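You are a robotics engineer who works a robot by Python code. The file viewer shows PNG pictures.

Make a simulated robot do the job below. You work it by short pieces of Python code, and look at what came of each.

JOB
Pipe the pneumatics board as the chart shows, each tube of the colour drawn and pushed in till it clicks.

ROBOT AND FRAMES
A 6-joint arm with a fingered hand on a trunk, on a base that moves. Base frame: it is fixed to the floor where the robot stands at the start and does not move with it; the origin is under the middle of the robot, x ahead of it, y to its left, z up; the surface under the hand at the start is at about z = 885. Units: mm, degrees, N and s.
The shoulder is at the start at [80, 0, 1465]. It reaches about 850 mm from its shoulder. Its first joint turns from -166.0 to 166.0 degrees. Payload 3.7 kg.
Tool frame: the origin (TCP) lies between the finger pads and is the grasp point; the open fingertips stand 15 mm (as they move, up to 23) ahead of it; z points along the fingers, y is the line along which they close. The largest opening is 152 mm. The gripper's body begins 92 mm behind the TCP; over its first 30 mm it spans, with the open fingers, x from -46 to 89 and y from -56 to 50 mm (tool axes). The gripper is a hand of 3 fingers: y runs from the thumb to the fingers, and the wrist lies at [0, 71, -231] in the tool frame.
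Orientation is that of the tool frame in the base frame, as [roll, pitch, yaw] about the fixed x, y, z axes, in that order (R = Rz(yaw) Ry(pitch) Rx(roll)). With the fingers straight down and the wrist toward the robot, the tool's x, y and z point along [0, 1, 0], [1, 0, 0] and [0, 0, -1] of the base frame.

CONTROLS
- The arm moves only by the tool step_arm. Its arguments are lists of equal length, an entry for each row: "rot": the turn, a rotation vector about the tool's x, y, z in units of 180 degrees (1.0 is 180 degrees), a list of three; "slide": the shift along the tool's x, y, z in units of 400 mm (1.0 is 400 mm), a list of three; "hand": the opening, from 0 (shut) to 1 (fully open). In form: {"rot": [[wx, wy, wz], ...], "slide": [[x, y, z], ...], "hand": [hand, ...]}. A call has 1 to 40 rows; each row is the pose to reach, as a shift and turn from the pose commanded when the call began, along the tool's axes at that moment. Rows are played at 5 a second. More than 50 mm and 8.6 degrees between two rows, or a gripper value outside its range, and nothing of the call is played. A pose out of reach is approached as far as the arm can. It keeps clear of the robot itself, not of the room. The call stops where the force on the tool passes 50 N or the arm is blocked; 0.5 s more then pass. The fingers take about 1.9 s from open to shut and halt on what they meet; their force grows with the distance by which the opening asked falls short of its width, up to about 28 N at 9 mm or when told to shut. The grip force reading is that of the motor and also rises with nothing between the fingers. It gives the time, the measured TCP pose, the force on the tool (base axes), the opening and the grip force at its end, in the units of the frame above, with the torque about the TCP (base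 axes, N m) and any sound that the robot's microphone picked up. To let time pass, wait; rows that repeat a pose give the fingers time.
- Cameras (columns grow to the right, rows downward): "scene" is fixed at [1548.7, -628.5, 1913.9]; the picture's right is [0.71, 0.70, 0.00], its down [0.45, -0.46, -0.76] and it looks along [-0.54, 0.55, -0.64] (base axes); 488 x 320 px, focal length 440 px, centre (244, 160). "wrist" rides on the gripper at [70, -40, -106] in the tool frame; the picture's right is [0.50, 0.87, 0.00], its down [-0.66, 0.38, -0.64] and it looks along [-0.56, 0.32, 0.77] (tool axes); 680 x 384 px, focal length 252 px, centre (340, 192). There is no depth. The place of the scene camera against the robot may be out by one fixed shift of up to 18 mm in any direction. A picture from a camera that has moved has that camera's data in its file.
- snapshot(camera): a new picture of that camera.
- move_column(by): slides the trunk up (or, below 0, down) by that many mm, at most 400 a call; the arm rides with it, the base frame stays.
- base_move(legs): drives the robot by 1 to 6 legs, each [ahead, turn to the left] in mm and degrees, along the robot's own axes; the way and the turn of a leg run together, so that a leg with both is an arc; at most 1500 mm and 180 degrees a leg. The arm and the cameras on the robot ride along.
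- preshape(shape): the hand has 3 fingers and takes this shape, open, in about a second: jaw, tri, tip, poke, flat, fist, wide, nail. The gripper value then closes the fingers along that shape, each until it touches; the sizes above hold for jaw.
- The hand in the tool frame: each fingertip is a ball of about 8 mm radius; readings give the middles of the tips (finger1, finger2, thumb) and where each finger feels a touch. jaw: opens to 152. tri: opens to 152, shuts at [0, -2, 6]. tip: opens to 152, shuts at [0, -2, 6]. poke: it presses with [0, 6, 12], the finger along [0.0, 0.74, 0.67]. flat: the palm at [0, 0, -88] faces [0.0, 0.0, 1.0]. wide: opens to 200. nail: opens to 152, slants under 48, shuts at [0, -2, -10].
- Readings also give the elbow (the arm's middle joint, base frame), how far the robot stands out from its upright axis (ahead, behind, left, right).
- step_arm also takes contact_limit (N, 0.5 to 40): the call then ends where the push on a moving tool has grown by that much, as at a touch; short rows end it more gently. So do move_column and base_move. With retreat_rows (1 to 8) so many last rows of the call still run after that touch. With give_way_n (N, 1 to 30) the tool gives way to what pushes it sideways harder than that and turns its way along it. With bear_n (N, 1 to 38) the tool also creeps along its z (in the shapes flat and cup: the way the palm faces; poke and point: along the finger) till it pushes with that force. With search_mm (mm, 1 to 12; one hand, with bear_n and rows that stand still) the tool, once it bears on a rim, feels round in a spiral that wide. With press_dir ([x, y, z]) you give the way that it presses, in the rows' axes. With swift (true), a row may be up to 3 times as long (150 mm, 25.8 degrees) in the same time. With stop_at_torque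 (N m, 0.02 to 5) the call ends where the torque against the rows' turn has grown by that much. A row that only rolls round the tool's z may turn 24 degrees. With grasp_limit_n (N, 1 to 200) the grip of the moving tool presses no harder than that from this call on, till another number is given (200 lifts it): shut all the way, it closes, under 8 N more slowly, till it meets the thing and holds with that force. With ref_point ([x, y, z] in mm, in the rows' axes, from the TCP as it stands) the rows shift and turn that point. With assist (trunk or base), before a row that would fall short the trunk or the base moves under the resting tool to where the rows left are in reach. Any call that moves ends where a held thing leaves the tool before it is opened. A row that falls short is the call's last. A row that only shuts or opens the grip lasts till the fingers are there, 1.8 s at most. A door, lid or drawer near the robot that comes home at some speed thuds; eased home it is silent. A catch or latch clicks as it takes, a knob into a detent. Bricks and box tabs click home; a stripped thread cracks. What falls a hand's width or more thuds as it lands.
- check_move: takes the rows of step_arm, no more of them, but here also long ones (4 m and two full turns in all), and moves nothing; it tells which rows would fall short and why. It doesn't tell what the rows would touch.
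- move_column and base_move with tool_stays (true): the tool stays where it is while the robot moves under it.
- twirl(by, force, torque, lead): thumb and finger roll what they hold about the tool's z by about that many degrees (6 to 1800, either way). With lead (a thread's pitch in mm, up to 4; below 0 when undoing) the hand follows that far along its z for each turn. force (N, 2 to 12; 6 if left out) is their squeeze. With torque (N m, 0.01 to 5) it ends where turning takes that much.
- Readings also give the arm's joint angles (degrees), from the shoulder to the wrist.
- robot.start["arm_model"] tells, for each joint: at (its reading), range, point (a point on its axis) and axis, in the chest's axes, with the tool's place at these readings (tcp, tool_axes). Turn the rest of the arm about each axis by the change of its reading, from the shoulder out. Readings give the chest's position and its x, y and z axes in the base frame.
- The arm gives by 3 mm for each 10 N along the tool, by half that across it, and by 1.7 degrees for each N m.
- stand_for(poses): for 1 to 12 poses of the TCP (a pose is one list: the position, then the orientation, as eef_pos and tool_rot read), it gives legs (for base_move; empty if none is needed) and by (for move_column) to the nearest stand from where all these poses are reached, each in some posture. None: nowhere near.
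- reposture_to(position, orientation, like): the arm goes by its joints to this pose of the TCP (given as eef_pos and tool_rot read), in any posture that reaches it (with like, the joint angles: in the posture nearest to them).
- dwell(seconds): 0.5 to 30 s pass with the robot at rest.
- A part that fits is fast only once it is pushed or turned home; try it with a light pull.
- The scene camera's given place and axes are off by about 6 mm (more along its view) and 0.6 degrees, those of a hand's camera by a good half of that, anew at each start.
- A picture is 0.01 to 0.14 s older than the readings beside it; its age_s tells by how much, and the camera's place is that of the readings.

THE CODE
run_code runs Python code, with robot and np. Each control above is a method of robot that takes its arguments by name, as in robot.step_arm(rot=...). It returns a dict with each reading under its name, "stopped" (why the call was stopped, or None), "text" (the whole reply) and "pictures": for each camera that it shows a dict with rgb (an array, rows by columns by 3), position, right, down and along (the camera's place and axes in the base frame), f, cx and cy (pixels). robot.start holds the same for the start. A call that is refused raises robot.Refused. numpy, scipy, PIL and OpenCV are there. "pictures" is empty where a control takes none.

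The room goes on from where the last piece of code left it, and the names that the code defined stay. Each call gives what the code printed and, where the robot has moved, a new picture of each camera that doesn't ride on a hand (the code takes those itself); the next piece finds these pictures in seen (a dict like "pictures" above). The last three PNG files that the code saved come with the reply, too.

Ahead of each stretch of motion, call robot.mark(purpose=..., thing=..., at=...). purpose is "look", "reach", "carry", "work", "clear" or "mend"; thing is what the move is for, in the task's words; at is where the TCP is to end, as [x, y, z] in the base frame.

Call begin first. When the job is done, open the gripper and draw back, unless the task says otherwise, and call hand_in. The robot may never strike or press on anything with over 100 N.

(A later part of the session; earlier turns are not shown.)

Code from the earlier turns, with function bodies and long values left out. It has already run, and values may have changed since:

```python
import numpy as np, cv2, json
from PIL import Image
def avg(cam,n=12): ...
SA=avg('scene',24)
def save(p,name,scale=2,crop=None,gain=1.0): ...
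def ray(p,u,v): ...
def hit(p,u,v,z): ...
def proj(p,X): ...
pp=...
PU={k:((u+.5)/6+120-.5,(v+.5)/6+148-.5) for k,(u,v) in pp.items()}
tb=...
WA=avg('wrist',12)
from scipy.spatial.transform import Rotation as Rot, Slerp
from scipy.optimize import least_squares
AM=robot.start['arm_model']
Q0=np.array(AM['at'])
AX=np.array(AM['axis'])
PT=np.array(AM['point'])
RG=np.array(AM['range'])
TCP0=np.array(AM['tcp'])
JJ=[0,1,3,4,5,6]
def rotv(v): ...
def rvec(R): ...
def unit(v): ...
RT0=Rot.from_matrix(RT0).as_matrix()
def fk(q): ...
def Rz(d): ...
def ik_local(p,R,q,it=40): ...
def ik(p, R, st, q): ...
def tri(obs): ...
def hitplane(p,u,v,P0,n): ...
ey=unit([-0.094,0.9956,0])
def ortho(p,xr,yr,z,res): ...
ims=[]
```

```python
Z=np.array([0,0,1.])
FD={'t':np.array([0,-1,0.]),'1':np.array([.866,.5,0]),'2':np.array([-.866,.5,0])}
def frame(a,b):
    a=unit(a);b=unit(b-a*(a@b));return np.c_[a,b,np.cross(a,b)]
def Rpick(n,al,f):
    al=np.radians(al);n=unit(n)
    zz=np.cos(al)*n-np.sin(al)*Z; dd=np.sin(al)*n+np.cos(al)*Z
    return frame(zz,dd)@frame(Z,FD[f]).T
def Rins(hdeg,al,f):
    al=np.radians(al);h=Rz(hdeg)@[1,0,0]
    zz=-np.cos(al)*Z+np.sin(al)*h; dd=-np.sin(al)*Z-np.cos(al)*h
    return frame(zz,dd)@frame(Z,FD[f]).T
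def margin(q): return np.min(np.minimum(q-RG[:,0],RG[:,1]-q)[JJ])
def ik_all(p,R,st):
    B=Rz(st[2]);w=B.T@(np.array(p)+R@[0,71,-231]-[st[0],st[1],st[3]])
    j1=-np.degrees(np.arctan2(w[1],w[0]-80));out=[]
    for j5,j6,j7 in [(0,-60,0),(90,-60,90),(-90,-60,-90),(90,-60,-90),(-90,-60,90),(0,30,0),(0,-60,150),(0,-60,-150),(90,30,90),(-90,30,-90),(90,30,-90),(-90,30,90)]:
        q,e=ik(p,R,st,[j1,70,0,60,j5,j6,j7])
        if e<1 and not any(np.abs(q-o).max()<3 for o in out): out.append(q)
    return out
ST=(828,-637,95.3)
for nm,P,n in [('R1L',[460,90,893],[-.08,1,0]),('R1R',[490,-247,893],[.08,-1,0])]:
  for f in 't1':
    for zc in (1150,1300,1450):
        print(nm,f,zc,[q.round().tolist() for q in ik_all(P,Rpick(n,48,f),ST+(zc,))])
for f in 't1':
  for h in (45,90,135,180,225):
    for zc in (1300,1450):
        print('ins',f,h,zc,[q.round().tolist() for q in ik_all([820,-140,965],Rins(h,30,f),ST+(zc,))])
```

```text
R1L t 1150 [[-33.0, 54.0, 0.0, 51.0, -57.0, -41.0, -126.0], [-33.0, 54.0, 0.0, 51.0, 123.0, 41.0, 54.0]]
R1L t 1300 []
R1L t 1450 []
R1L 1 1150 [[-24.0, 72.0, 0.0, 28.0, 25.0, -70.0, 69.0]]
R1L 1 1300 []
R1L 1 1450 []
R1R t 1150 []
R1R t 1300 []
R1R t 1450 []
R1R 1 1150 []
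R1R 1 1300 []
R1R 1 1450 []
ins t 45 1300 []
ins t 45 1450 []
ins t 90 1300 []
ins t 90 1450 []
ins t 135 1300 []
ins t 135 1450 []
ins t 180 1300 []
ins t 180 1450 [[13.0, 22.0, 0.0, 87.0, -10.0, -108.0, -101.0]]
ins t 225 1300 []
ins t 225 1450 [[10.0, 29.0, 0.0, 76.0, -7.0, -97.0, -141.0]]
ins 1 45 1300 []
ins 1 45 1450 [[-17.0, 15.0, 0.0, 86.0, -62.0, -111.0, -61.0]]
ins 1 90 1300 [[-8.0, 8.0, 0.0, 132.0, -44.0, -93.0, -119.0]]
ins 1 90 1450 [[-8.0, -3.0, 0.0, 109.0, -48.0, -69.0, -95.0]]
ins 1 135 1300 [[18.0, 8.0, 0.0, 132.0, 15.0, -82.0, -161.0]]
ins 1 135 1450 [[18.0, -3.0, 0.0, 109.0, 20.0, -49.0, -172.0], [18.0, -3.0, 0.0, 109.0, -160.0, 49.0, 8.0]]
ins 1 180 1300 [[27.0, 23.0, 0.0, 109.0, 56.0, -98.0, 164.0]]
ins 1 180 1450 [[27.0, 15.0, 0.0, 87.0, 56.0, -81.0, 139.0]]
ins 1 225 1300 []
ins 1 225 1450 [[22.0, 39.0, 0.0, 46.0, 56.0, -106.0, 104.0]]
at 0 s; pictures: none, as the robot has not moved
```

```python
from scipy.interpolate import PchipInterpolator, CubicSpline
CUR=dict(robot.start); LOG=[]
def upd(r,show=True):
    global CUR
    CUR=r; LOG.append({k:v for k,v in r.items() if k not in('pictures',)})
    if show: brief(r)
    return r
def brief(r):
    std={'stopped','clock','eef_pos','tool_rot','ft_force','moment','opening','gripper_force','shape','fingertips','joint angles','elbow','trunk travel left (down, up)','robot x, y, heading','stands out','chest position','chest axes','text','pictures','arm_model'}
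    print('t',r.get('clock'),'p',r['eef_pos'],'rot',r['tool_rot'],'F',r['ft_force'],'op',r['opening'],'gf',r['gripper_force'],'stop',r['stopped'])
    print('   q',r['joint angles'],'base',r['robot x, y, heading'],'zc',r['chest position'][2],'tips',r['fingertips'],{k:v for k,v in r.items() if k not in std})
def pose(r=None):
    r=r or CUR
    return np.array(r['eef_pos'],float),Rot.from_euler('xyz',r['tool_rot'],degrees=True).as_matrix()
def stand(r=None):
    r=r or CUR; b=r['robot x, y, heading']; return (b[0],b[1],b[2],r['chest position'][2])
def fkw(q,st):
    p,R,pts,ax=fk(q);B=Rz(st[2]);o=np.array([st[0],st[1],st[3]]);return B@p+o,B@R,pts@B.T+o
def rows_of(poses,hands,base=None):
    p0,R0=base or pose()
    return dict(rot=[(rvec(R0.T@R)/np.pi).tolist() for p,R in poses],slide=[(R0.T@(p-p0)/400).tolist() for p,R in poses],hand=[float(np.clip(h,0,1)) for h in hands])
def resample(dense,vl=40,va=7.0,nmin=2):
    # dense: list of (p,R); eased timing, at most vl mm / va deg a row
    c=[0]
    for (p,R),(p2,R2) in zip(dense[:-1],dense[1:]):
        c.append(c[-1]+max(np.linalg.norm(p2-p)/vl,np.degrees(np.linalg.norm(rvec(R.T@R2)))/va,1e-9))
    c=np.array(c);T=c[-1];n=max(nmin,int(np.ceil(T+1.6)))
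    w=np.ones(n)
    if n>=4: w[0]=.5;w[-1]=.3;w[-2]=.7
    elif n>1: w[-1]=.5
    s=np.cumsum(w)/w.sum()*T; s[-1]=T
    P=np.array([d[0] for d in dense]);sl=Slerp(c,Rot.from_matrix([d[1] for d in dense]))
    return [(np.array([np.interp(x,c,P[:,i]) for i in range(3)]),sl(min(x,T)).as_matrix()) for x in s]
def jdense(qs,st,end=None,start=None,n=80):
    qs=np.array(qs,float);d=np.r_[0,np.cumsum(np.abs(np.diff(qs,axis=0)).max(1)+1e-6)];d/=d[-1]
    f=PchipInterpolator(d,qs) if len(qs)>2 else (lambda s:qs[0]+(qs[1]-qs[0])*s)
    ss=np.linspace(0,1,n);Q=[f(s) for s in ss];D=[fkw(q,st)[:2] for q in Q]
    p0,R0=start or pose();p1,R1=end or D[-1]
    e0=(p0-D[0][0],rvec(R0@D[0][1].T));e1=(p1-D[-1][0],rvec(R1@D[-1][1].T))
    return [(p+e0[0]*(1-s)+e1[0]*s,rotv(e0[1]*(1-s)+e1[1]*s)@R) for (p,R),s in zip(D,ss)],Q
def op(mm): return mm/152.
qT=np.array([-24,48,0,85,25,-92,69.])
st=stand();p0,R0=pose()
qa,e=ik(p0+[-45,-25,70],R0,st,Q0);print(qa.round(),e)
D,Q=jdense([Q0,qa,qT],st)
rs=resample(D)
for p,R in rs: print(p.round(),R[:,2].round(2))
print(robot.check_move(**rows_of(rs,[1]*len(rs)))['text'])
```

```text
[ -43.   81.    0.   29.  154. -106. -167.] 575.4599708022517
[ 423.  434. 1134.] [-0.02  0.05 -1.  ]
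[ 415.  452. 1140.] [-0.06  0.14 -0.99]
[ 407.  470. 1147.] [-0.09  0.24 -0.97]
[ 399.  487. 1157.] [-0.13  0.33 -0.93]
[ 391.  504. 1168.] [-0.17  0.42 -0.89]
[ 383.  519. 1181.] [-0.21  0.51 -0.84]
[ 376.  534. 1195.] [-0.25  0.58 -0.77]
[ 369.  547. 1211.] [-0.29  0.65 -0.7 ]
[ 362.  560. 1228.] [-0.32  0.72 -0.62]
[ 356.  570. 1247.] [-0.36  0.77 -0.53]
[ 351.  579. 1267.] [-0.39  0.81 -0.44]
[ 346.  586. 1287.] [-0.41  0.84 -0.34]
[ 341.  592. 1308.] [-0.44  0.87 -0.24]
[ 337.  596. 1330.] [-0.46  0.88 -0.13]
[ 334.  597. 1352.] [-0.48  0.88 -0.03]
[ 332.  598. 1373.] [-0.49  0.87  0.08]
[ 330.  595. 1395.] [-0.5   0.85  0.18]
[ 329.  592. 1416.] [-0.51  0.81  0.27]
[ 328.  587. 1437.] [-0.52  0.77  0.37]
[ 328.  580. 1456.] [-0.52  0.72  0.45]
[ 328.  573. 1475.] [-0.53  0.66  0.53]
[ 329.  563. 1493.] [-0.53  0.6   0.61]
[ 330.  552. 1509.] [-0.52  0.53  0.67]
[ 331.  541. 1525.] [-0.52  0.45  0.72]
[ 332.  528. 1538.] [-0.52  0.37  0.77]
[ 334.  516. 1551.] [-0.52  0.28  0.81]
[ 335.  502. 1562.] [-0.52  0.2   0.83]
[ 337.  488. 1572.] [-0.52  0.12  0.85]
[ 338.  475. 1580.] [-0.52  0.03  0.85]
[ 339.  461. 1587.] [-0.52 -0.05  0.85]
[ 340.  447. 1592.] [-0.53 -0.13  0.84]
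[ 341.  434. 1597.] [-0.54 -0.2   0.82]
[ 342.  421. 1600.] [-0.54 -0.27  0.79]
[ 342.  409. 1602.] [-0.56 -0.33  0.76]
[ 343.  397. 1604.] [-0.57 -0.39  0.72]
[ 343.  386. 1605.] [-0.59 -0.44  0.68]
[ 342.  376. 1606.] [-0.6  -0.48  0.64]
[ 342.  367. 1606.] [-0.63 -0.51  0.59]
[ 341.  358. 1606.] [-0.65 -0.54  0.54]
[ 339.  351. 1607.] [-0.67 -0.56  0.49]
[ 338.  343. 1607.] [-0.7  -0.57  0.43]
[ 336.  336. 1609.] [-0.72 -0.58  0.38]
[ 333.  328. 1611.] [-0.75 -0.58  0.32]
[ 325.  314. 1619.] [-0.78 -0.58  0.23]
[ 322.  307. 1620.] [-0.78 -0.58  0.22]
[ 322.  305. 1620.] [-0.78 -0.57  0.25]
[ 322.  305. 1620.] [-0.78 -0.56  0.28]
[ 322.  308. 1620.] [-0.78 -0.53  0.32]
[ 323.  312. 1621.] [-0.79 -0.5   0.36]
[ 323.  317. 1621.] [-0.79 -0.46  0.41]
[ 324.  324. 1621.] [-0.79 -0.41  0.45]
[ 325.  333. 1620.] [-0.79 -0.35  0.5 ]
[ 327.  342. 1619.] [-0.79 -0.28  0.54]
[ 330.  353. 1617.] [-0.79 -0.21  0.58]
[ 333.  365. 1614.] [-0.78 -0.13  0.61]
[ 337.  377. 1611.] [-0.77 -0.04  0.64]
[ 343.  390. 1606.] [-0.75  0.05  0.66]
[ 349.  404. 1600.] [-0.73  0.15  0.67]
[ 357.  417. 1592.] [-0.7   0.25  0.67]
[ 366.  430. 1584.] [-0.66  0.34  0.67]
[ 376.  443. 1574.] [-0.62  0.44  0.65]
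[ 388.  455. 1564.] [-0.56  0.53  0.63]
[ 401.  466. 1551.] [-0.5   0.62  0.6 ]
[ 415.  475. 1538.] [-0.44  0.7   0.57]
[ 430.  484. 1525.] [-0.37  0.77  0.52]
[ 446.  490. 1510.] [-0.29  0.83  0.47]
[ 463.  495. 1494.] [-0.2   0.89  0.42]
[ 480.  498. 1479.] [-0.12  0.93  0.36]
[ 498.  498. 1462.] [-0.03  0.96  0.29]
[ 516.  497. 1446.] [0.07 0.97 0.23]
[ 534.  494. 1429.] [0.16 0.98 0.16]
[ 552.  487. 1413.] [0.25 0.96 0.09]
[ 570.  479. 1396.] [0.33 0.94 0.02]
[ 587.  469. 1380.] [ 0.42  0.91 -0.05]
[ 603.  457. 1365.] [ 0.49  0.86 -0.11]
[ 619.  443. 1350.] [ 0.57  0.8  -0.18]
[ 632.  427. 1336.] [ 0.63  0.74 -0.24]
[ 646.  410. 1322.] [ 0.69  0.66 -0.3 ]
[ 657.  391. 1309.] [ 0.73  0.58 -0.35]
[ 667.  372. 1297.] [ 0.77  0.5  -0.4 ]
[ 675.  351. 1286.] [ 0.8   0.41 -0.44]
[ 682.  331. 1276.] [ 0.81  0.31 -0.49]
[ 686.  309. 1267.] [ 0.82  0.22 -0.52]
[ 689.  294. 1261.] [ 0.82  0.16 -0.55]
[ 690.  288. 1258.] [ 0.82  0.13 -0.56]
Traceback (most recent call last):
  File "code7", line 49, in <module>
    print(robot.check_move(**rows_of(rs,[1]*len(rs)))['text'])
          ~~~~~~~~~~~~~~~~^^^^^^^^^^^^^^^^^^^^^^^^^^^
Refused: rot must be a list of 1 to 40 entries
at 0 s; pictures: none, as the robot has not moved
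```

```python
from scipy.spatial import cKDTree
def quad(a,b,c,d,step=12):
    a,b,c,d=map(lambda x:np.array(x,float),(a,b,c,d));n=int(np.linalg.norm(b-a)/step)+2;m=int(np.linalg.norm(d-a)/step)+2
    s,t=np.meshgrid(np.linspace(0,1,n),np.linspace(0,1,m));s=s.reshape(-1,1);t=t.reshape(-1,1)
    return (a*(1-s)+b*s)*(1-t)+(d*(1-s)+c*s)*t
CHART=quad([691,188,885],[652,603,885],[505,589,1152],[542,174,1152]);KC=cKDTree(CHART)
def hand_spheres(o):
    r=o/2+8;S=[]
    for d in FD.values():
        for s in np.linspace(0,1,6): S.append(np.r_[d*(r+(42-r)*s+6*np.sin(np.pi*s))+Z*(6-94*s),8+3*s])
    S+=[[0,0,-120,48],[0,30,-180,45],[0,71,-231,50],[70,-40,-112,24]]
    return np.array(S)
def hs_world(p,R,o):
    S=hand_spheres(o);return S[:,:3]@R.T+p,S[:,3]
qT=np.array([-24,52,0,80,25,-108,62.])
D,Q=jdense([Q0,[-46,87,0,10,29,-112,50],qT],st)
rs=resample(D);hs=np.interp(np.arange(len(rs)),[0,len(rs)-1],[.92,op(40)])
for (p,R),h in zip(rs,hs):
    X,r=hs_world(p,R,152); print(p.round(),R[:,2].round(2),(KC.query(X)[0]-r).min().round())
print(robot.check_move(**rows_of(rs,hs))['text'])
```

```text
[ 433.  432. 1147.] [ 0.02  0.02 -1.  ] 30.0
[ 446.  447. 1180.] [ 0.06  0.06 -1.  ] 30.0
[ 458.  460. 1214.] [ 0.11  0.1  -0.99] 50.0
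[ 471.  473. 1247.] [ 0.17  0.16 -0.97] 78.0
[ 490.  487. 1277.] [ 0.24  0.22 -0.95] 106.0
[ 511.  495. 1308.] [ 0.32  0.27 -0.91] 139.0
[ 533.  496. 1339.] [ 0.4   0.32 -0.86] 152.0
[ 559.  489. 1366.] [ 0.48  0.35 -0.8 ] 167.0
[ 587.  471. 1382.] [ 0.56  0.36 -0.75] 178.0
[ 614.  444. 1380.] [ 0.62  0.34 -0.7 ] 179.0
[ 634.  415. 1366.] [ 0.66  0.31 -0.68] 170.0
[ 648.  387. 1344.] [ 0.69  0.27 -0.67] 156.0
[ 658.  359. 1319.] [ 0.7   0.24 -0.67] 140.0
[ 663.  333. 1293.] [ 0.71  0.2  -0.68] 122.0
[ 665.  307. 1265.] [ 0.71  0.17 -0.69] 106.0
[ 665.  289. 1245.] [ 0.71  0.14 -0.69] 93.0
[ 664.  282. 1236.] [ 0.7   0.13 -0.7 ] 88.0
every row is in reach
fingertips at the last pose, as now bent (base frame): [[720.0, 311.0, 1290.0], [665.0, 200.0, 1213.0], [617.0, 336.0, 1190.0]]
at 0 s; pictures: scene
```

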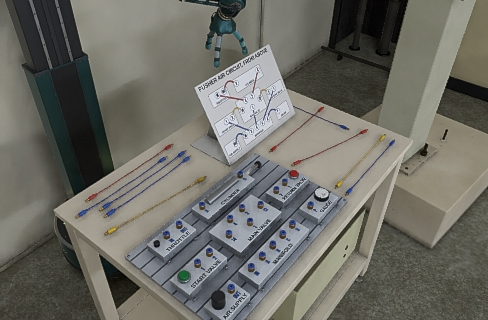

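```python
qT=np.array([-20,48,0,86,25,-108,62.])
D,Q=jdense([Q0,[-45,83,0,13,29,-112,50],qT],st)
rs=resample(D);hs=np.interp(np.arange(len(rs)),[0,len(rs)-1],[.92,op(40)])
print([ (KC.query(hs_world(p,R,152)[0])[0]-hs_world(p,R,152)[1]).min().round() for p,R in rs])
robot.mark(purpose='reach',thing='red tube',at=rs[-1][0].tolist())
r=upd(robot.step_arm(**rows_of(rs,hs)))
print(rs[-1][0]); print(r['text'])
PICS={}
def shot(name,n=4,scale=2,sv=True):
    p=avg('wrist',n);p['tp'],p['tR']=pose();p['r']={k:v for k,v in CUR.items() if k!='pictures'};PICS[name]=p
    if sv: save(p,name+'.png',scale)
    return p
W=shot('w1'); S=avg('scene',6); save(S,'s.png',3); PICS['s1']=S
```

```text
[np.float64(28.0), np.float64(25.0), np.float64(41.0), np.float64(68.0), np.float64(100.0), np.float64(110.0), np.float64(121.0), np.float64(133.0), np.float64(141.0), np.float64(142.0), np.float64(137.0), np.float64(129.0), np.float64(118.0), np.float64(105.0), np.float64(94.0), np.float64(89.0)]
t 4.7 p [683.1, 325.4, 1289.6] rot [152.4, -23.3, 66.4] F [0.0, 0.2, -0.5] op 39.2 gf 0.1 stop stopped in row 16: the arm was blocked; the commanded pose is now the measured one
   q [-26.0, 104.0, 0.0, 1.5, 24.7, -95.1, 51.4] base [-0.2, 0.0, 0.0] zc 1355.3 tips [[24.0, 13.6, 6.2], [-24.1, 14.0, 6.3], [0.0, -29.1, 5.5]] {"joints allow a turn about the tool's z of": [0.0, 0.0], 'stops so far': 1, 'stopped in row 16': 'the arm was blocked; the commanded pose is now the measured one'}
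[ 671.12824738  236.06920658 1228.7132779 ]
clock: 4.7
eef_pos: [683.1, 325.4, 1289.6]
tool_rot: [152.4, -23.3, 66.4]
ft_force: [0.0, 0.2, -0.5]
moment: [-0.04, -0.06, 0.03]
opening: 39.2
gripper_force: 0.1
shape: jaw
fingertips: [[24.0, 13.6, 6.2], [-24.1, 14.0, 6.3], [0.0, -29.1, 5.5]]
joint angles: [-26.0, 104.0, 0.0, 1.5, 24.7, -95.1, 51.4]
elbow: [370.2, 142.3, 1469.0]
joints allow a turn about the tool's z of: [0.0, 0.0]
trunk travel left (down, up): [-715.0, 125.0]
robot x, y, heading: [-0.2, 0.0, 0.0]
stands out: [723.0, 268.0, 418.0, 304.0]
chest position: [-1.1, 0.2, 1355.3]
chest axes: [[1.0, 0.0, 0.0002], [0.0, 1.0, -0.0003], [-0.0002, 0.0003, 1.0]]
stops so far: 1
stopped in row 16: the arm was blocked; the commanded pose is now the measured one
at 5 s; pictures: scene, w1.png, s.png
```

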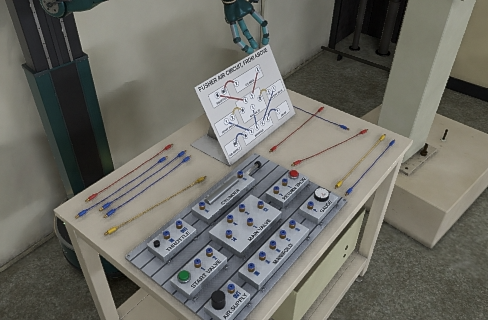

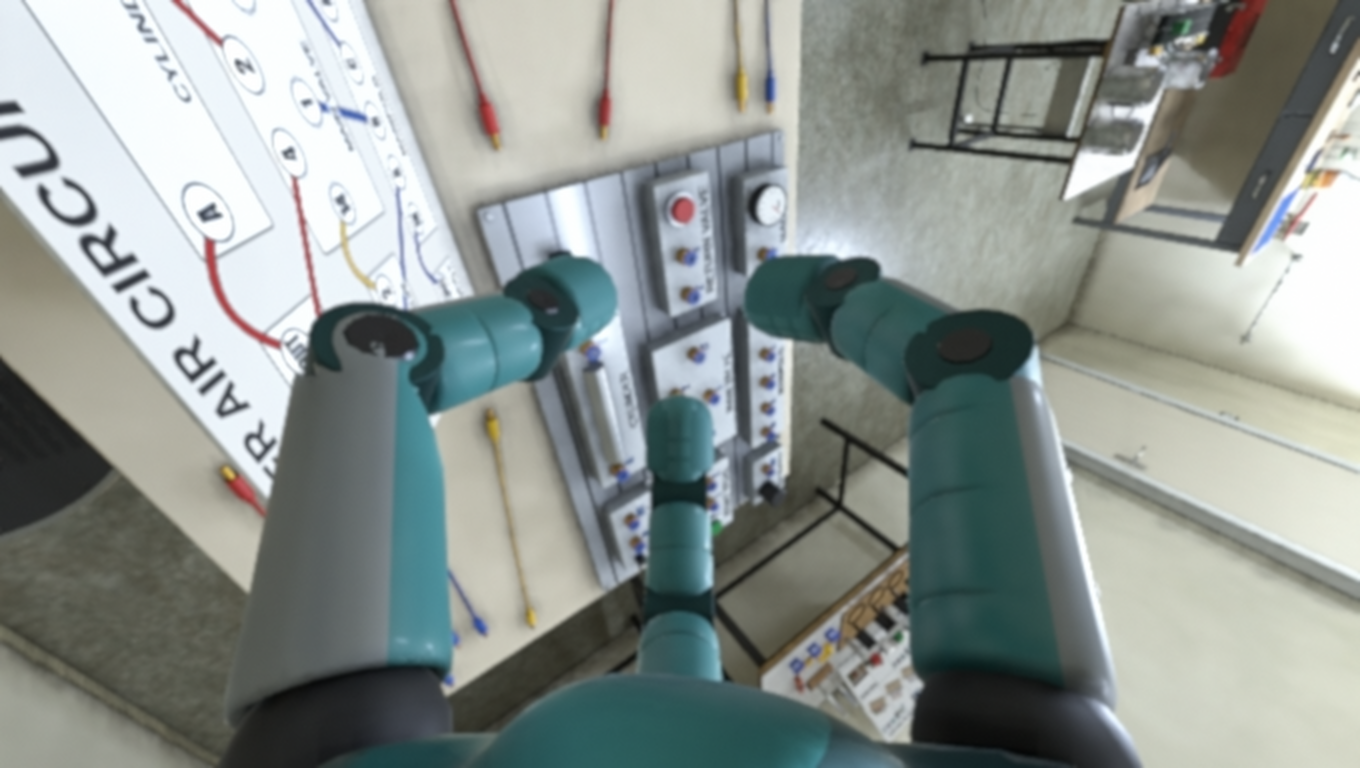

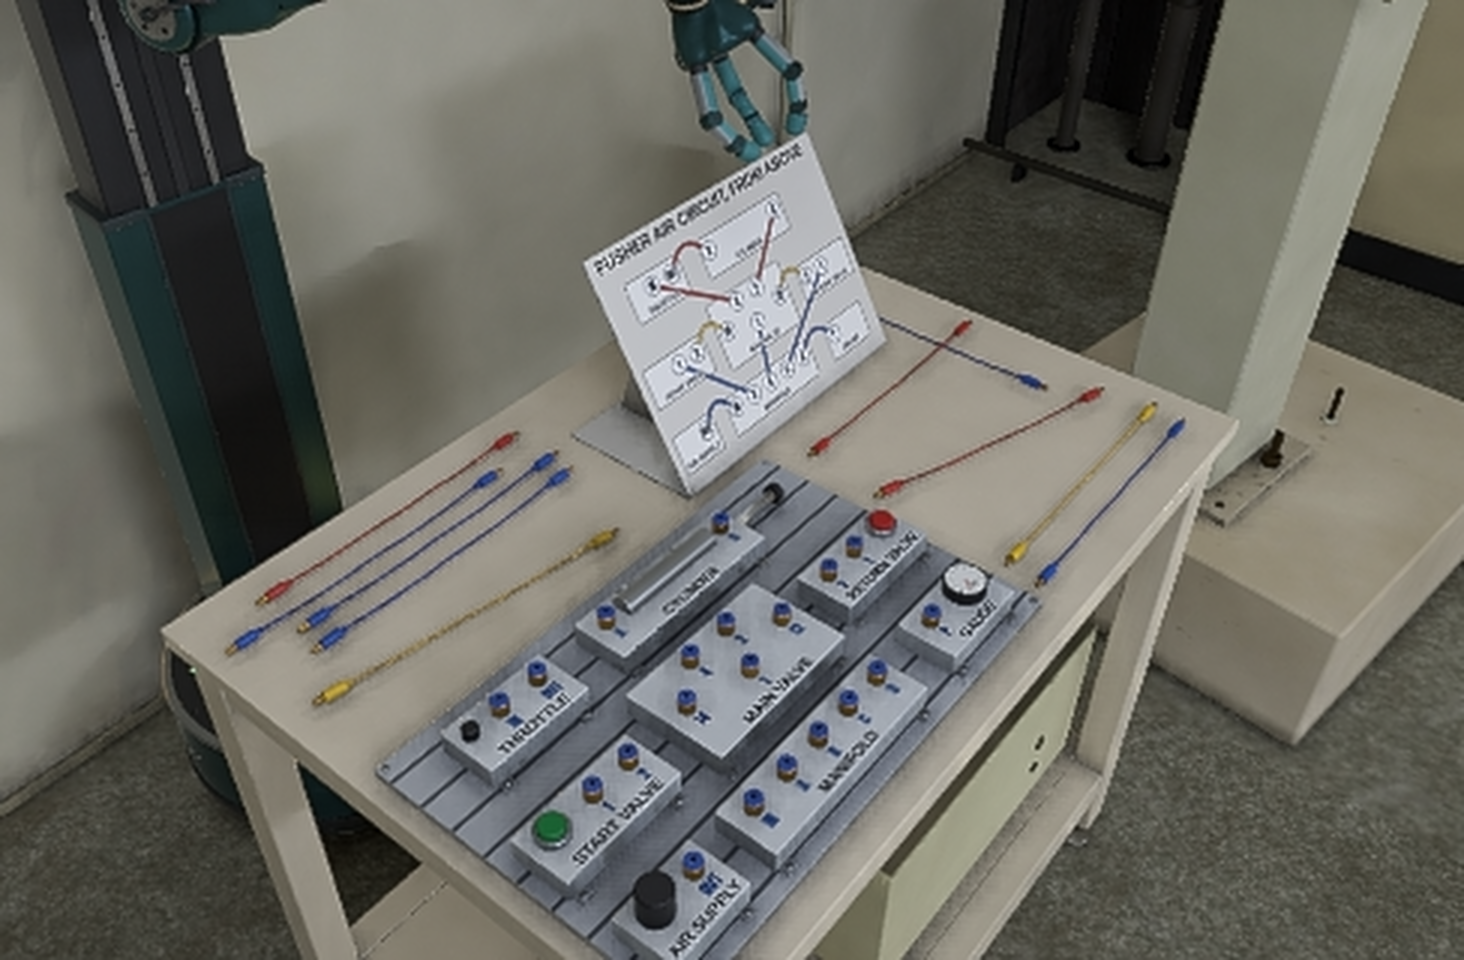

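```python
W=PICS['w1'];p,R=pose()
def tocam_tool(W):
    p,R=W['tp'],W['tR'];return dict(position=R.T@(W['position']-p),right=R.T@W['right'],down=R.T@W['down'],along=R.T@W['along'],f=W['f'],cx=W['cx'],cy=W['cy'])
CT=tocam_tool(W);print(CT)
print('tips proj x2',(2*proj(CT,np.array(CUR['fingertips']))).round())
for n,(u,v) in dict(pip=(382,335),dip=(543,300),mcp=(335,760)).items(): print(n,hitplane(CT,u/2,v/2,[9,0,0],np.array([1,0,0.])).round(1))
n1=np.array([.5,-.866,0])
for n,(u,v) in dict(pip=(965,345),dip=(843,277)).items():
    X=hitplane(CT,u/2,v/2,9*n1,n1);print(n,X@FD['1'],X[2])
print(fkw(CUR['joint angles'],stand())[0],p)
for nm,a,b in [('R2',(809,456),(497,148)),('R3',(875,496),(604,138)),('Y2',(1006,563),(742,110)),('B4',(1037,587),(770,112)),('Y1l',(619,531),(490,410)),('Y1r',(312,701),(532,628)),('b2',(766,462),(476,208)),('b3',(1040,598),(781,130)),('b1',(378,770),(602,588))]:
    print(nm,hit(SA,a[0]/3,a[1]/3,890).round(),hit(W,b[0]/2,b[1]/2,890).round(),tri([(SA,a[0]/3,a[1]/3),(W,b[0]/2,b[1]/2)]))
print('R1',tri([(WA,225+462/8,210+120/8),(W,224/2,468/2)]))
print('corner',hit(W,445/2,700/2,885))
for q in ([-20,66,0,70,25,-108,62],[-15,62,0,80,25,-112,62]): print(fkw(q,stand())[0],fkw(q,stand())[2][[2,4]])
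```

```text
{'position': array([  68.82584028,  -40.78927674, -104.22585386]), 'right': array([5.02084921e-01, 8.64806562e-01, 5.94021807e-04]), 'down': array([-0.66293823,  0.38533802, -0.64189275]), 'along': array([-0.55537691,  0.32188461,  0.76675973]), 'f': 252.5, 'cx': 340.0, 'cy': 192.0}
tips proj x2 [[778. 304.]
 [683. 423.]
 [582. 303.]]
pip [  9.  -57.9 -41.3]
dip [  9.  -38.4 -14.3]
mcp [  9.  -40.  -91.8]
pip 54.57394236779663 -41.12351580732184
dip 43.50033324434804 -9.046683785059756
[ 683.01520958  324.96904653 1290.67521969] [ 683.1  325.4 1289.6]
R2 [732. 338. 890.] [761. 335. 890.] (array([750.12296797, 330.19227679, 905.84702526]), [array([ 2.5, -0.3]), array([-3. ,  4.4])])
R3 [838. 337. 890.] [867. 334. 890.] (array([852.87241366, 329.8167145 , 905.24002935]), [array([ 2.2, -0.5]), array([-2.6,  3.6])])
Y2 [1017.  351.  890.] [1042.  347.  890.] (array([1025.88643518,  344.46546543,  903.32591533]), [array([ 1.6, -0.7]), array([-1.9,  2.2])])
B4 [1064.  343.  890.] [1085.  343.  890.] (array([1070.47036819,  339.78278313,  900.36841579]), [array([ 1.6, -0.7]), array([-1.8,  2. ])])
Y1l [668.  82. 890.] [697.  80. 890.] (array([687.2862457 ,  78.99539996, 900.86062704]), [array([3. , 0.8]), array([-2.7,  4.2])])
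Y1r [ 637. -303.  890.] [ 671. -299.  890.] (array([ 661.05692078, -302.60554439,  898.75484179]), [array([4. , 2.2]), array([-2. ,  4.9])])
b2 [702. 292. 890.] [732. 288. 890.] (array([721.48573937, 284.85888728, 905.32756612]), [array([ 2.5, -0.1]), array([-3. ,  4.3])])
b3 [1076.  331.  890.] [1105.  322.  890.] (array([1084.898693  ,  321.27742568,  906.29369122]), [array([ 1.3, -0.6]), array([-1.5,  1.6])])
b1 [ 757. -305.  890.] [ 786. -299.  890.] (array([ 775.73910834, -303.17833625,  896.83488357]), [array([4. , 1.8]), array([-1.7,  4. ])])
R1 (array([475.5580042 , 110.66689023, 890.09951286]), [array([ 0.8, -0.5]), array([-0.5,  1.1])])
corner [ 535.83732232 -351.66382123  885.        ]
[ 718.04308168  253.1285136  1227.39898709] [[ 386.19634264  111.33406588 1248.59885053]
 [ 580.71965076  182.09054511 1412.51092563]]
[ 719.28338199  190.54995584 1231.71954024] [[ 386.791804     82.07456571 1226.11064335]
 [ 569.10084446  130.87668306 1410.75823263]]
at 5 s; pictures: none, as the robot has not moved
```

```python
CHART=quad([705,186,885],[666,601,885],[519,587,1155],[556,172,1155]);KC=cKDTree(CHART)
def eul(R): return Rot.from_matrix(R).as_euler('xyz',degrees=True).tolist()
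qT=np.array([-15,66,0,76,25,-108,62.]);pT,RT,_=fkw(qT,stand());print(pT)
robot.mark(purpose='reach',thing='red tube',at=pT.tolist())
r=upd(robot.reposture_to(position=pT.tolist(),orientation=eul(RT),like=qT.tolist()))
W=shot('w2')
```

```text
[ 737.93439065  196.59507295 1265.16863533]
t 7.4 p [738.2, 195.9, 1264.9] rot [137.3, -39.1, 59.0] F [0.4, 0.8, -0.5] op 39.2 gf 0.0 stop None
   q [-14.9, 65.8, 0.0, 75.9, 25.2, -107.9, 62.0] base [-0.2, 0.0, 0.0] zc 1358.3 tips [[24.0, 13.6, 6.2], [-24.1, 14.0, 6.3], [0.0, -29.1, 5.5]] {'stops so far': 1}
at 7 s; pictures: scene, w2.png
```

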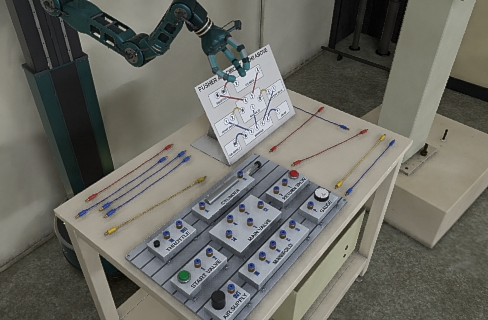

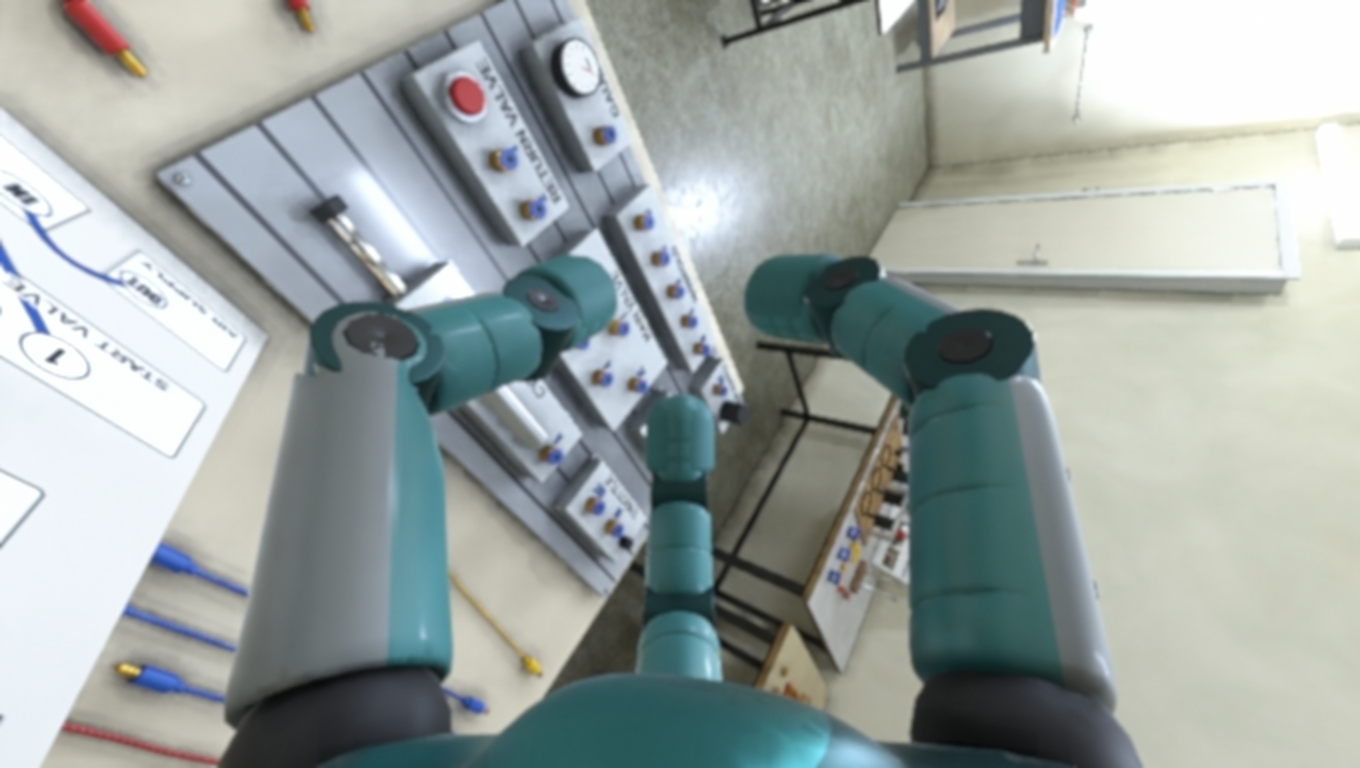

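```python
W1,W2=PICS['w1'],PICS['w2']
print(tocam_tool(W2)['position'],tocam_tool(W2)['along'])
for u,v in [(760,345),(725,42),(898,70),(783,412),(870,255),(930,167)]: print((u,v),hit(W2,u/2,v/2,0).round())
o2=dict(re1=(510,159),re2=(538,209),gP=(608,134),mD=(648,220),mC=(664,258),mB=(679,291),mA=(692,321),mIN=(706,348),aOUT=(723,390),m1=(622,327),m4=(606,378),m14=(642,385),cyA=(556,456),thOUT=(598,506),thIN=(617,526))
o1=dict(re1=(689,256),re2=(692,294),m12=(699,355),m1=(714,398),mD=(770,355),mC=(771,382),mB=(771,409),mA=(771,432),cyB=(592,352),cyA=(623,473),thOUT=(634,521),thIN=(639,542),aOUT=(772,468))
def mark(p,pts,name,scale,crop):
    im=np.clip(cv2.resize(p['f32'][crop[1]:crop[3],crop[0]:crop[2]].astype(np.float32),None,fx=scale,fy=scale,interpolation=cv2.INTER_LANCZOS4),0,255).astype(np.uint8).copy()
    for q in pts: cv2.drawMarker(im,(int((q[0]-crop[0])*scale),int((q[1]-crop[1])*scale)),(0,255,0),cv2.MARKER_CROSS,9,1)
    Image.fromarray(im).save(name)
mark(W2,[np.array(v)/2 for v in o2.values()],'a.png',5,(190,0,390,290))
mark(W1,[np.array(v)/2 for v in o1.values()],'b.png',5,(220,30,410,300))
save(W2,'c.png',8,(20,0,180,110))
```

```text
[  69.73528202  -40.88782883 -105.26968174] [-0.55695382  0.32179686  0.76569827]
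(760, 345) [ 2451. -1230.     0.]
(725, 42) [2767.   84.    0.]
(898, 70) [4832. -578.    0.]
(783, 412) [ 2492. -1753.     0.]
(870, 255) [ 4000. -1562.     0.]
(930, 167) [ 5517. -1536.     0.]
at 7 s; pictures: a.png, b.png, c.png
```

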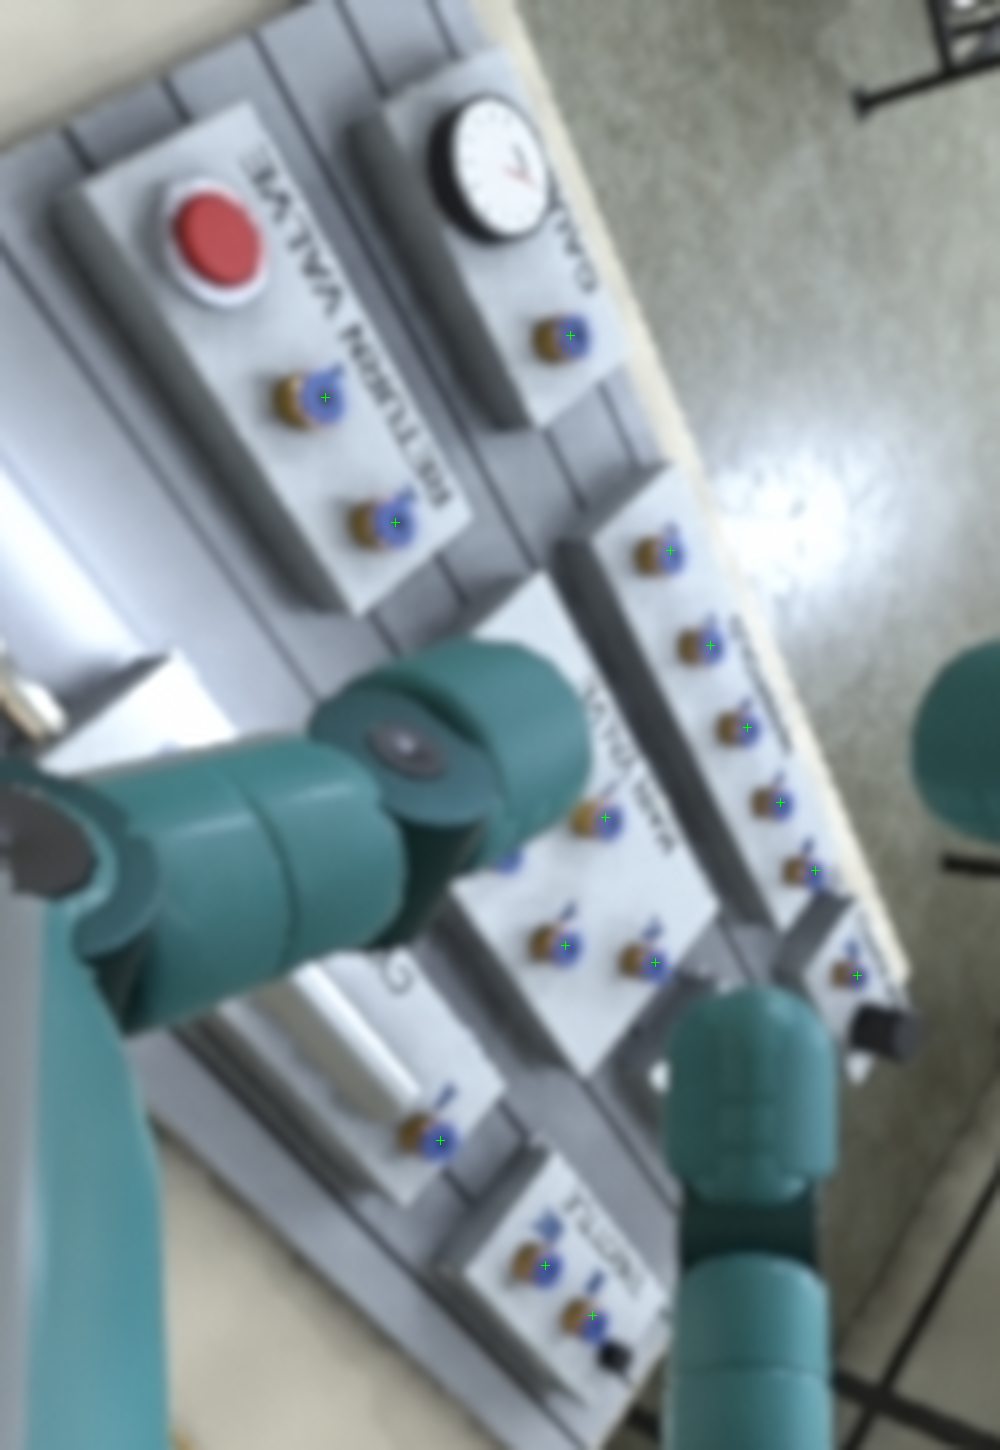

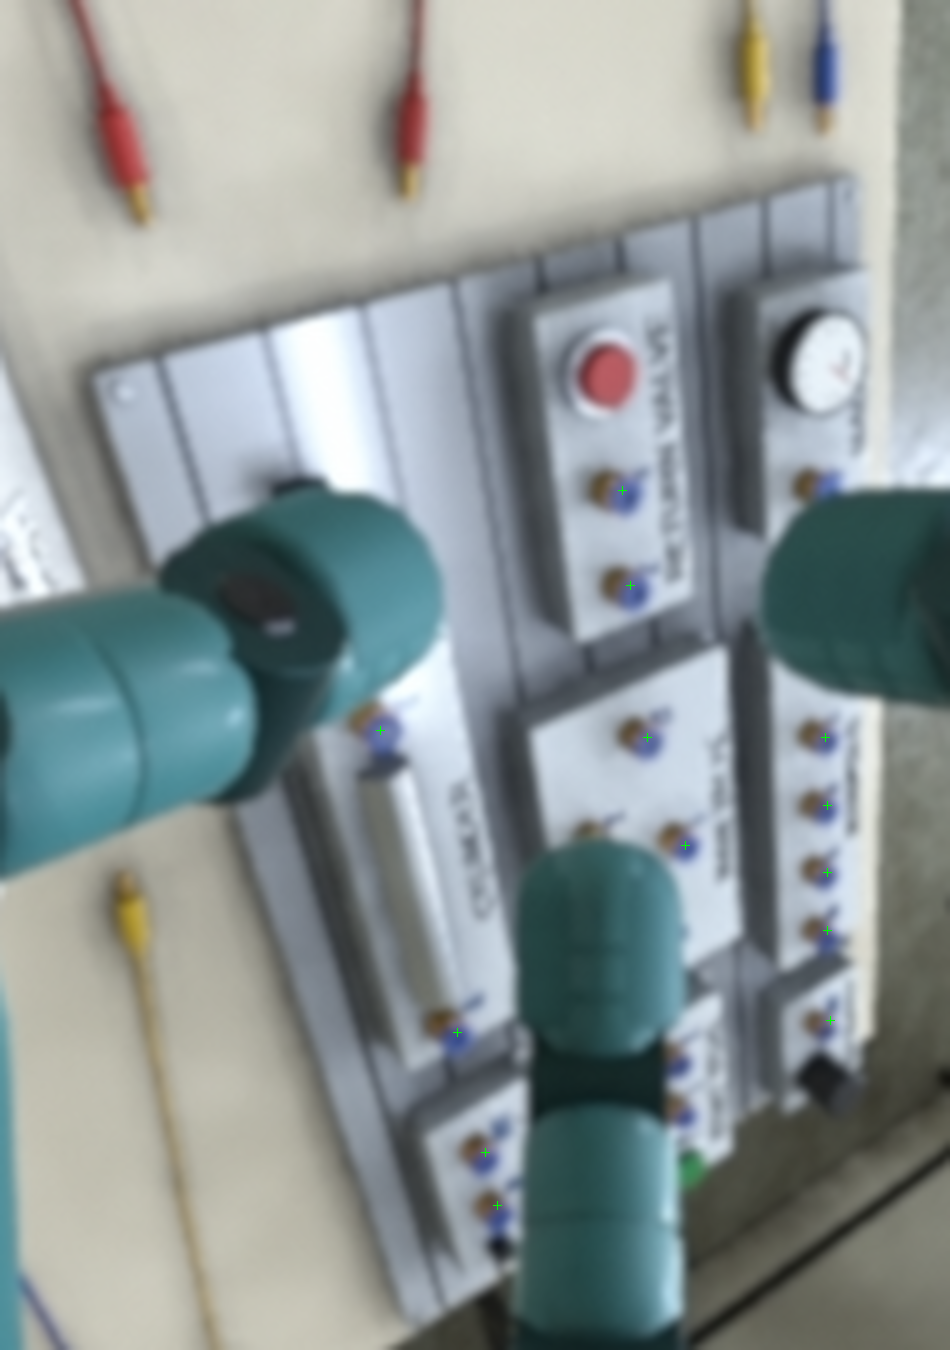

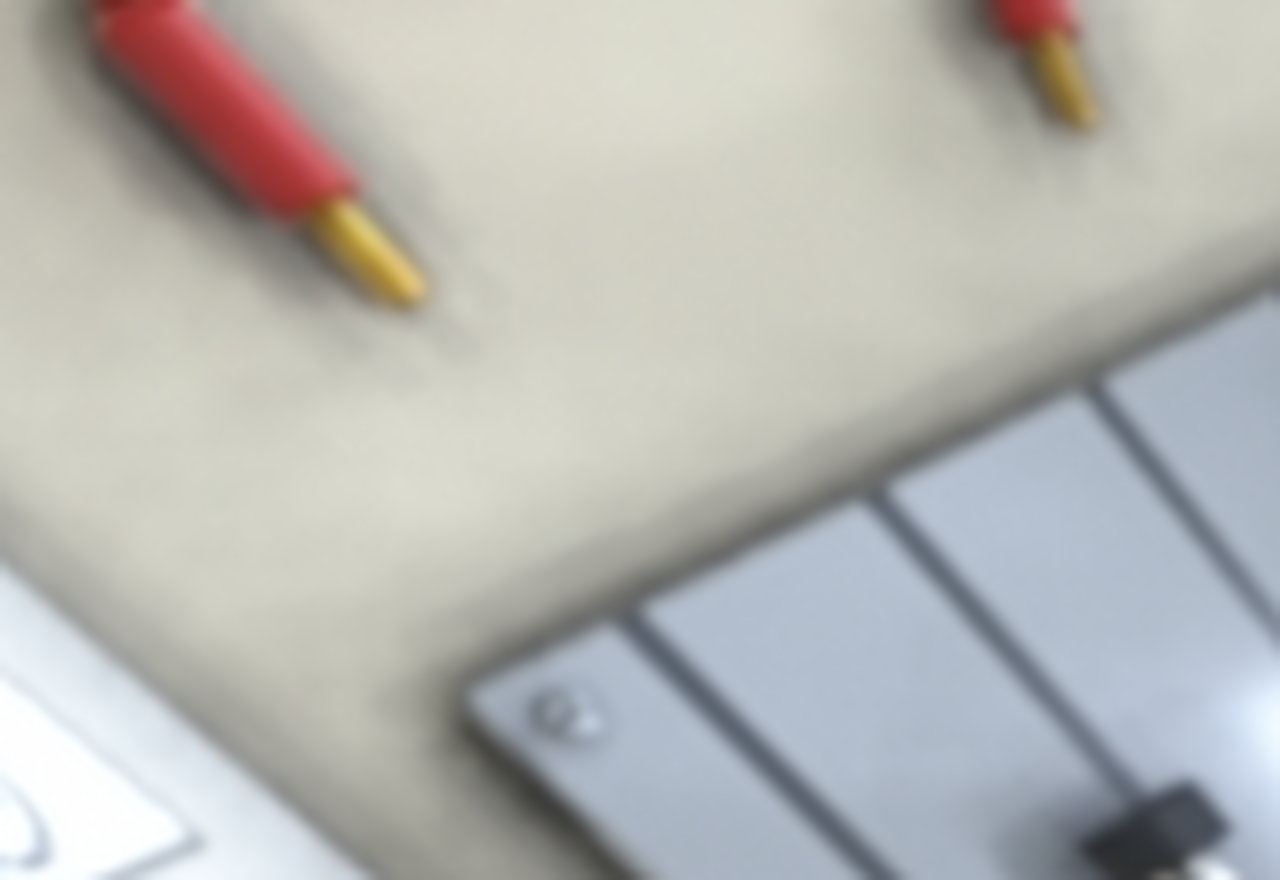

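```python
def adj(p,dp,dr):
    M=rotv(np.array(dr));q=dict(p);q['position']=p['position']+dp
    for k in('right','down','along'): q[k]=M@p[k]
    return q
def orth(p):
    M=Rot.from_matrix(np.c_[p['right'],p['down'],p['along']]).as_matrix();p['right'],p['down'],p['along']=M.T;return p
names=list(PU)
ex=dict(R2=[(SA,809/3,456/3),(W1,220+145/5,30+224/5),(W2,20+418/8,302/8)],R3=[(SA,875/3,496/3),(W1,220+408/5,30+199/5),(W2,20+1088/8,126/8)],
 Y1r=[(SA,65+353/9,135+897/9),(W1,266,314),(W2,270.5,337.5),(WA,225+535/8,210+905/8)],R1=[(SA,65+972/9,135+85/9),(WA,225+462/8,210+120/8),(W1,112,234)],
 B1=[(SA,65+922/9,135+192/9),(WA,225+528/8,210+296/8),(W2,58.5,334)],B3=[(SA,65+1135/9,135+188/9),(WA,225+822/8,210+243/8)],
 Y2=[(SA,260+675/9,90+888/9),(W1,220+755/5,30+130/5)],B4=[(SA,260+768/9,90+950/9),(W1,220+825/5,30+133/5)])
def res(x):
    S=adj(SA,x[:3],x[3:6]);zp=x[6];zt=x[7];o=[x[:3]/10,x[3:6]/.01,[(zt-891)/4]]
    for i,k in enumerate(names):
        X=np.r_[x[8+2*i:10+2*i],zp];o.append((proj(S,X)-np.array(PU[k])-.5)/.3)
        if k in o1:o.append((proj(W1,X)-np.array(o1[k])/2)/1.)
        if k in o2:o.append((proj(W2,X)-np.array(o2[k])/2)/1.)
    for i,k in enumerate(ex):
        X=np.r_[x[48+2*i:50+2*i],zt]
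        for p,u,v in ex[k]:o.append((proj(S if p is SA else p,X)-[u,v])/(.5 if p is SA else 1))
    return np.concatenate(o)
x0=np.r_[np.zeros(6),940,891,np.concatenate([hit(SA,*PU[k],940)[:2] for k in names]),np.concatenate([hit(SA,*ex[k][0][1:],891)[:2] for k in ex])]
so=least_squares(res,x0,x_scale='jac');x=so.x;print(x[:8].round(3),np.sqrt(np.mean(so.fun**2)))
SDP,SDR=x[:3],x[3:6];SC=adj(SA,SDP,SDR)
PORT={k:np.r_[x[8+2*i:10+2*i],x[6]] for i,k in enumerate(names)}
for k in PORT: print(k,PORT[k].round(1))
for k,(a,b) in tb.items(): print(k,hit(SC,a[0]/3,a[1]/3,x[7]).round(),hit(SC,b[0]/3,b[1]/3,x[7]).round())
for n,(u,v) in dict(c1=(163,630),c2=(1238,422),e2=(480,950),ch1=(690,495),ch2=(886,342),ch3=(572,435)).items(): print(n,hit(SC,u/3,v/3,x[7]-6).round())
for uv in [(418,302),(330,205),(140,20),(290,222),(360,188),(385,300),(425,275)]: print(hit(W2,20+uv[0]/8,uv[1]/8,x[7]).round(1))
for uv in [(145,224),(135,186),(118,118),(108,88)]: print(hit(W1,220+uv[0]/5,30+uv[1]/5,x[7]).round(1))
```

```text
[-1.72900e+00 -2.76700e+00 -2.74120e+01  1.20000e-02 -3.00000e-03
 -1.00000e-02  9.43172e+02  8.93597e+02] 2.0521617289599066
thIN [ 835.3 -188.1  943.2]
thOUT [ 830.1 -139.2  943.2]
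cyA [820.8 -43.  943.2]
cyB [803.4 138.2 943.2]
m4 [918.  -21.6 943.2]
m2 [912.7  34.  943.2]
m12 [943.6  83.2 943.2]
m1 [967.1  11.9 943.2]
m14 [957.  -64.2 943.2]
st1 [ 968.5 -191.5  943.2]
st2 [ 964.1 -145.9  943.2]
re2 [935.1 165.9 943.2]
re1 [930.9 211.8 943.2]
gP [1051.7  188.2  943.2]
mIN [1079.  -102.7  943.2]
mA [1074.2  -56.2  943.2]
mB [1069.4   -9.   943.2]
mC [1064.8   39.3  943.2]
mD [1060.7   86.4  943.2]
aOUT [1086.5 -183.3  943.2]
R1 [ 510. -260.  894.] [479. 114. 894.]
B1 [ 550. -318.  894.] [519.  58. 894.]
B2 [ 574. -252.  894.] [540. 125. 894.]
B3 [ 612. -258.  894.] [576. 117. 894.]
Y1 [ 668. -295.  894.] [698.  83. 894.]
R2 [760. 334. 894.] [724. 714. 894.]
R3 [864. 332. 894.] [940. 704. 894.]
Y2 [1039.  345.  894.] [1004.  727.  894.]
B4 [1085.  337.  894.] [1047.  719.  894.]
B5 [887. 660. 894.] [638. 629. 894.]
c1 [ 470. -348.  888.]
c2 [1095.  772.  888.]
e2 [ 995. -343.  888.]
ch1 [705. 187. 888.]
ch2 [666. 600. 888.]
ch3 [520. 165. 888.]
[763.3 333.3 893.6]
[762.5 346.  893.6]
[759.  369.  893.6]
[757.  345.3 893.6]
[767.2 347.  893.6]
[760.  334.5 893.6]
[766.4 336.  893.6]
[760.8 333.8 893.6]
[760.  345.8 893.6]
[758.9 366.6 893.6]
[757.7 375.4 893.6]
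at 7 s; pictures: none, as the robot has not moved
```

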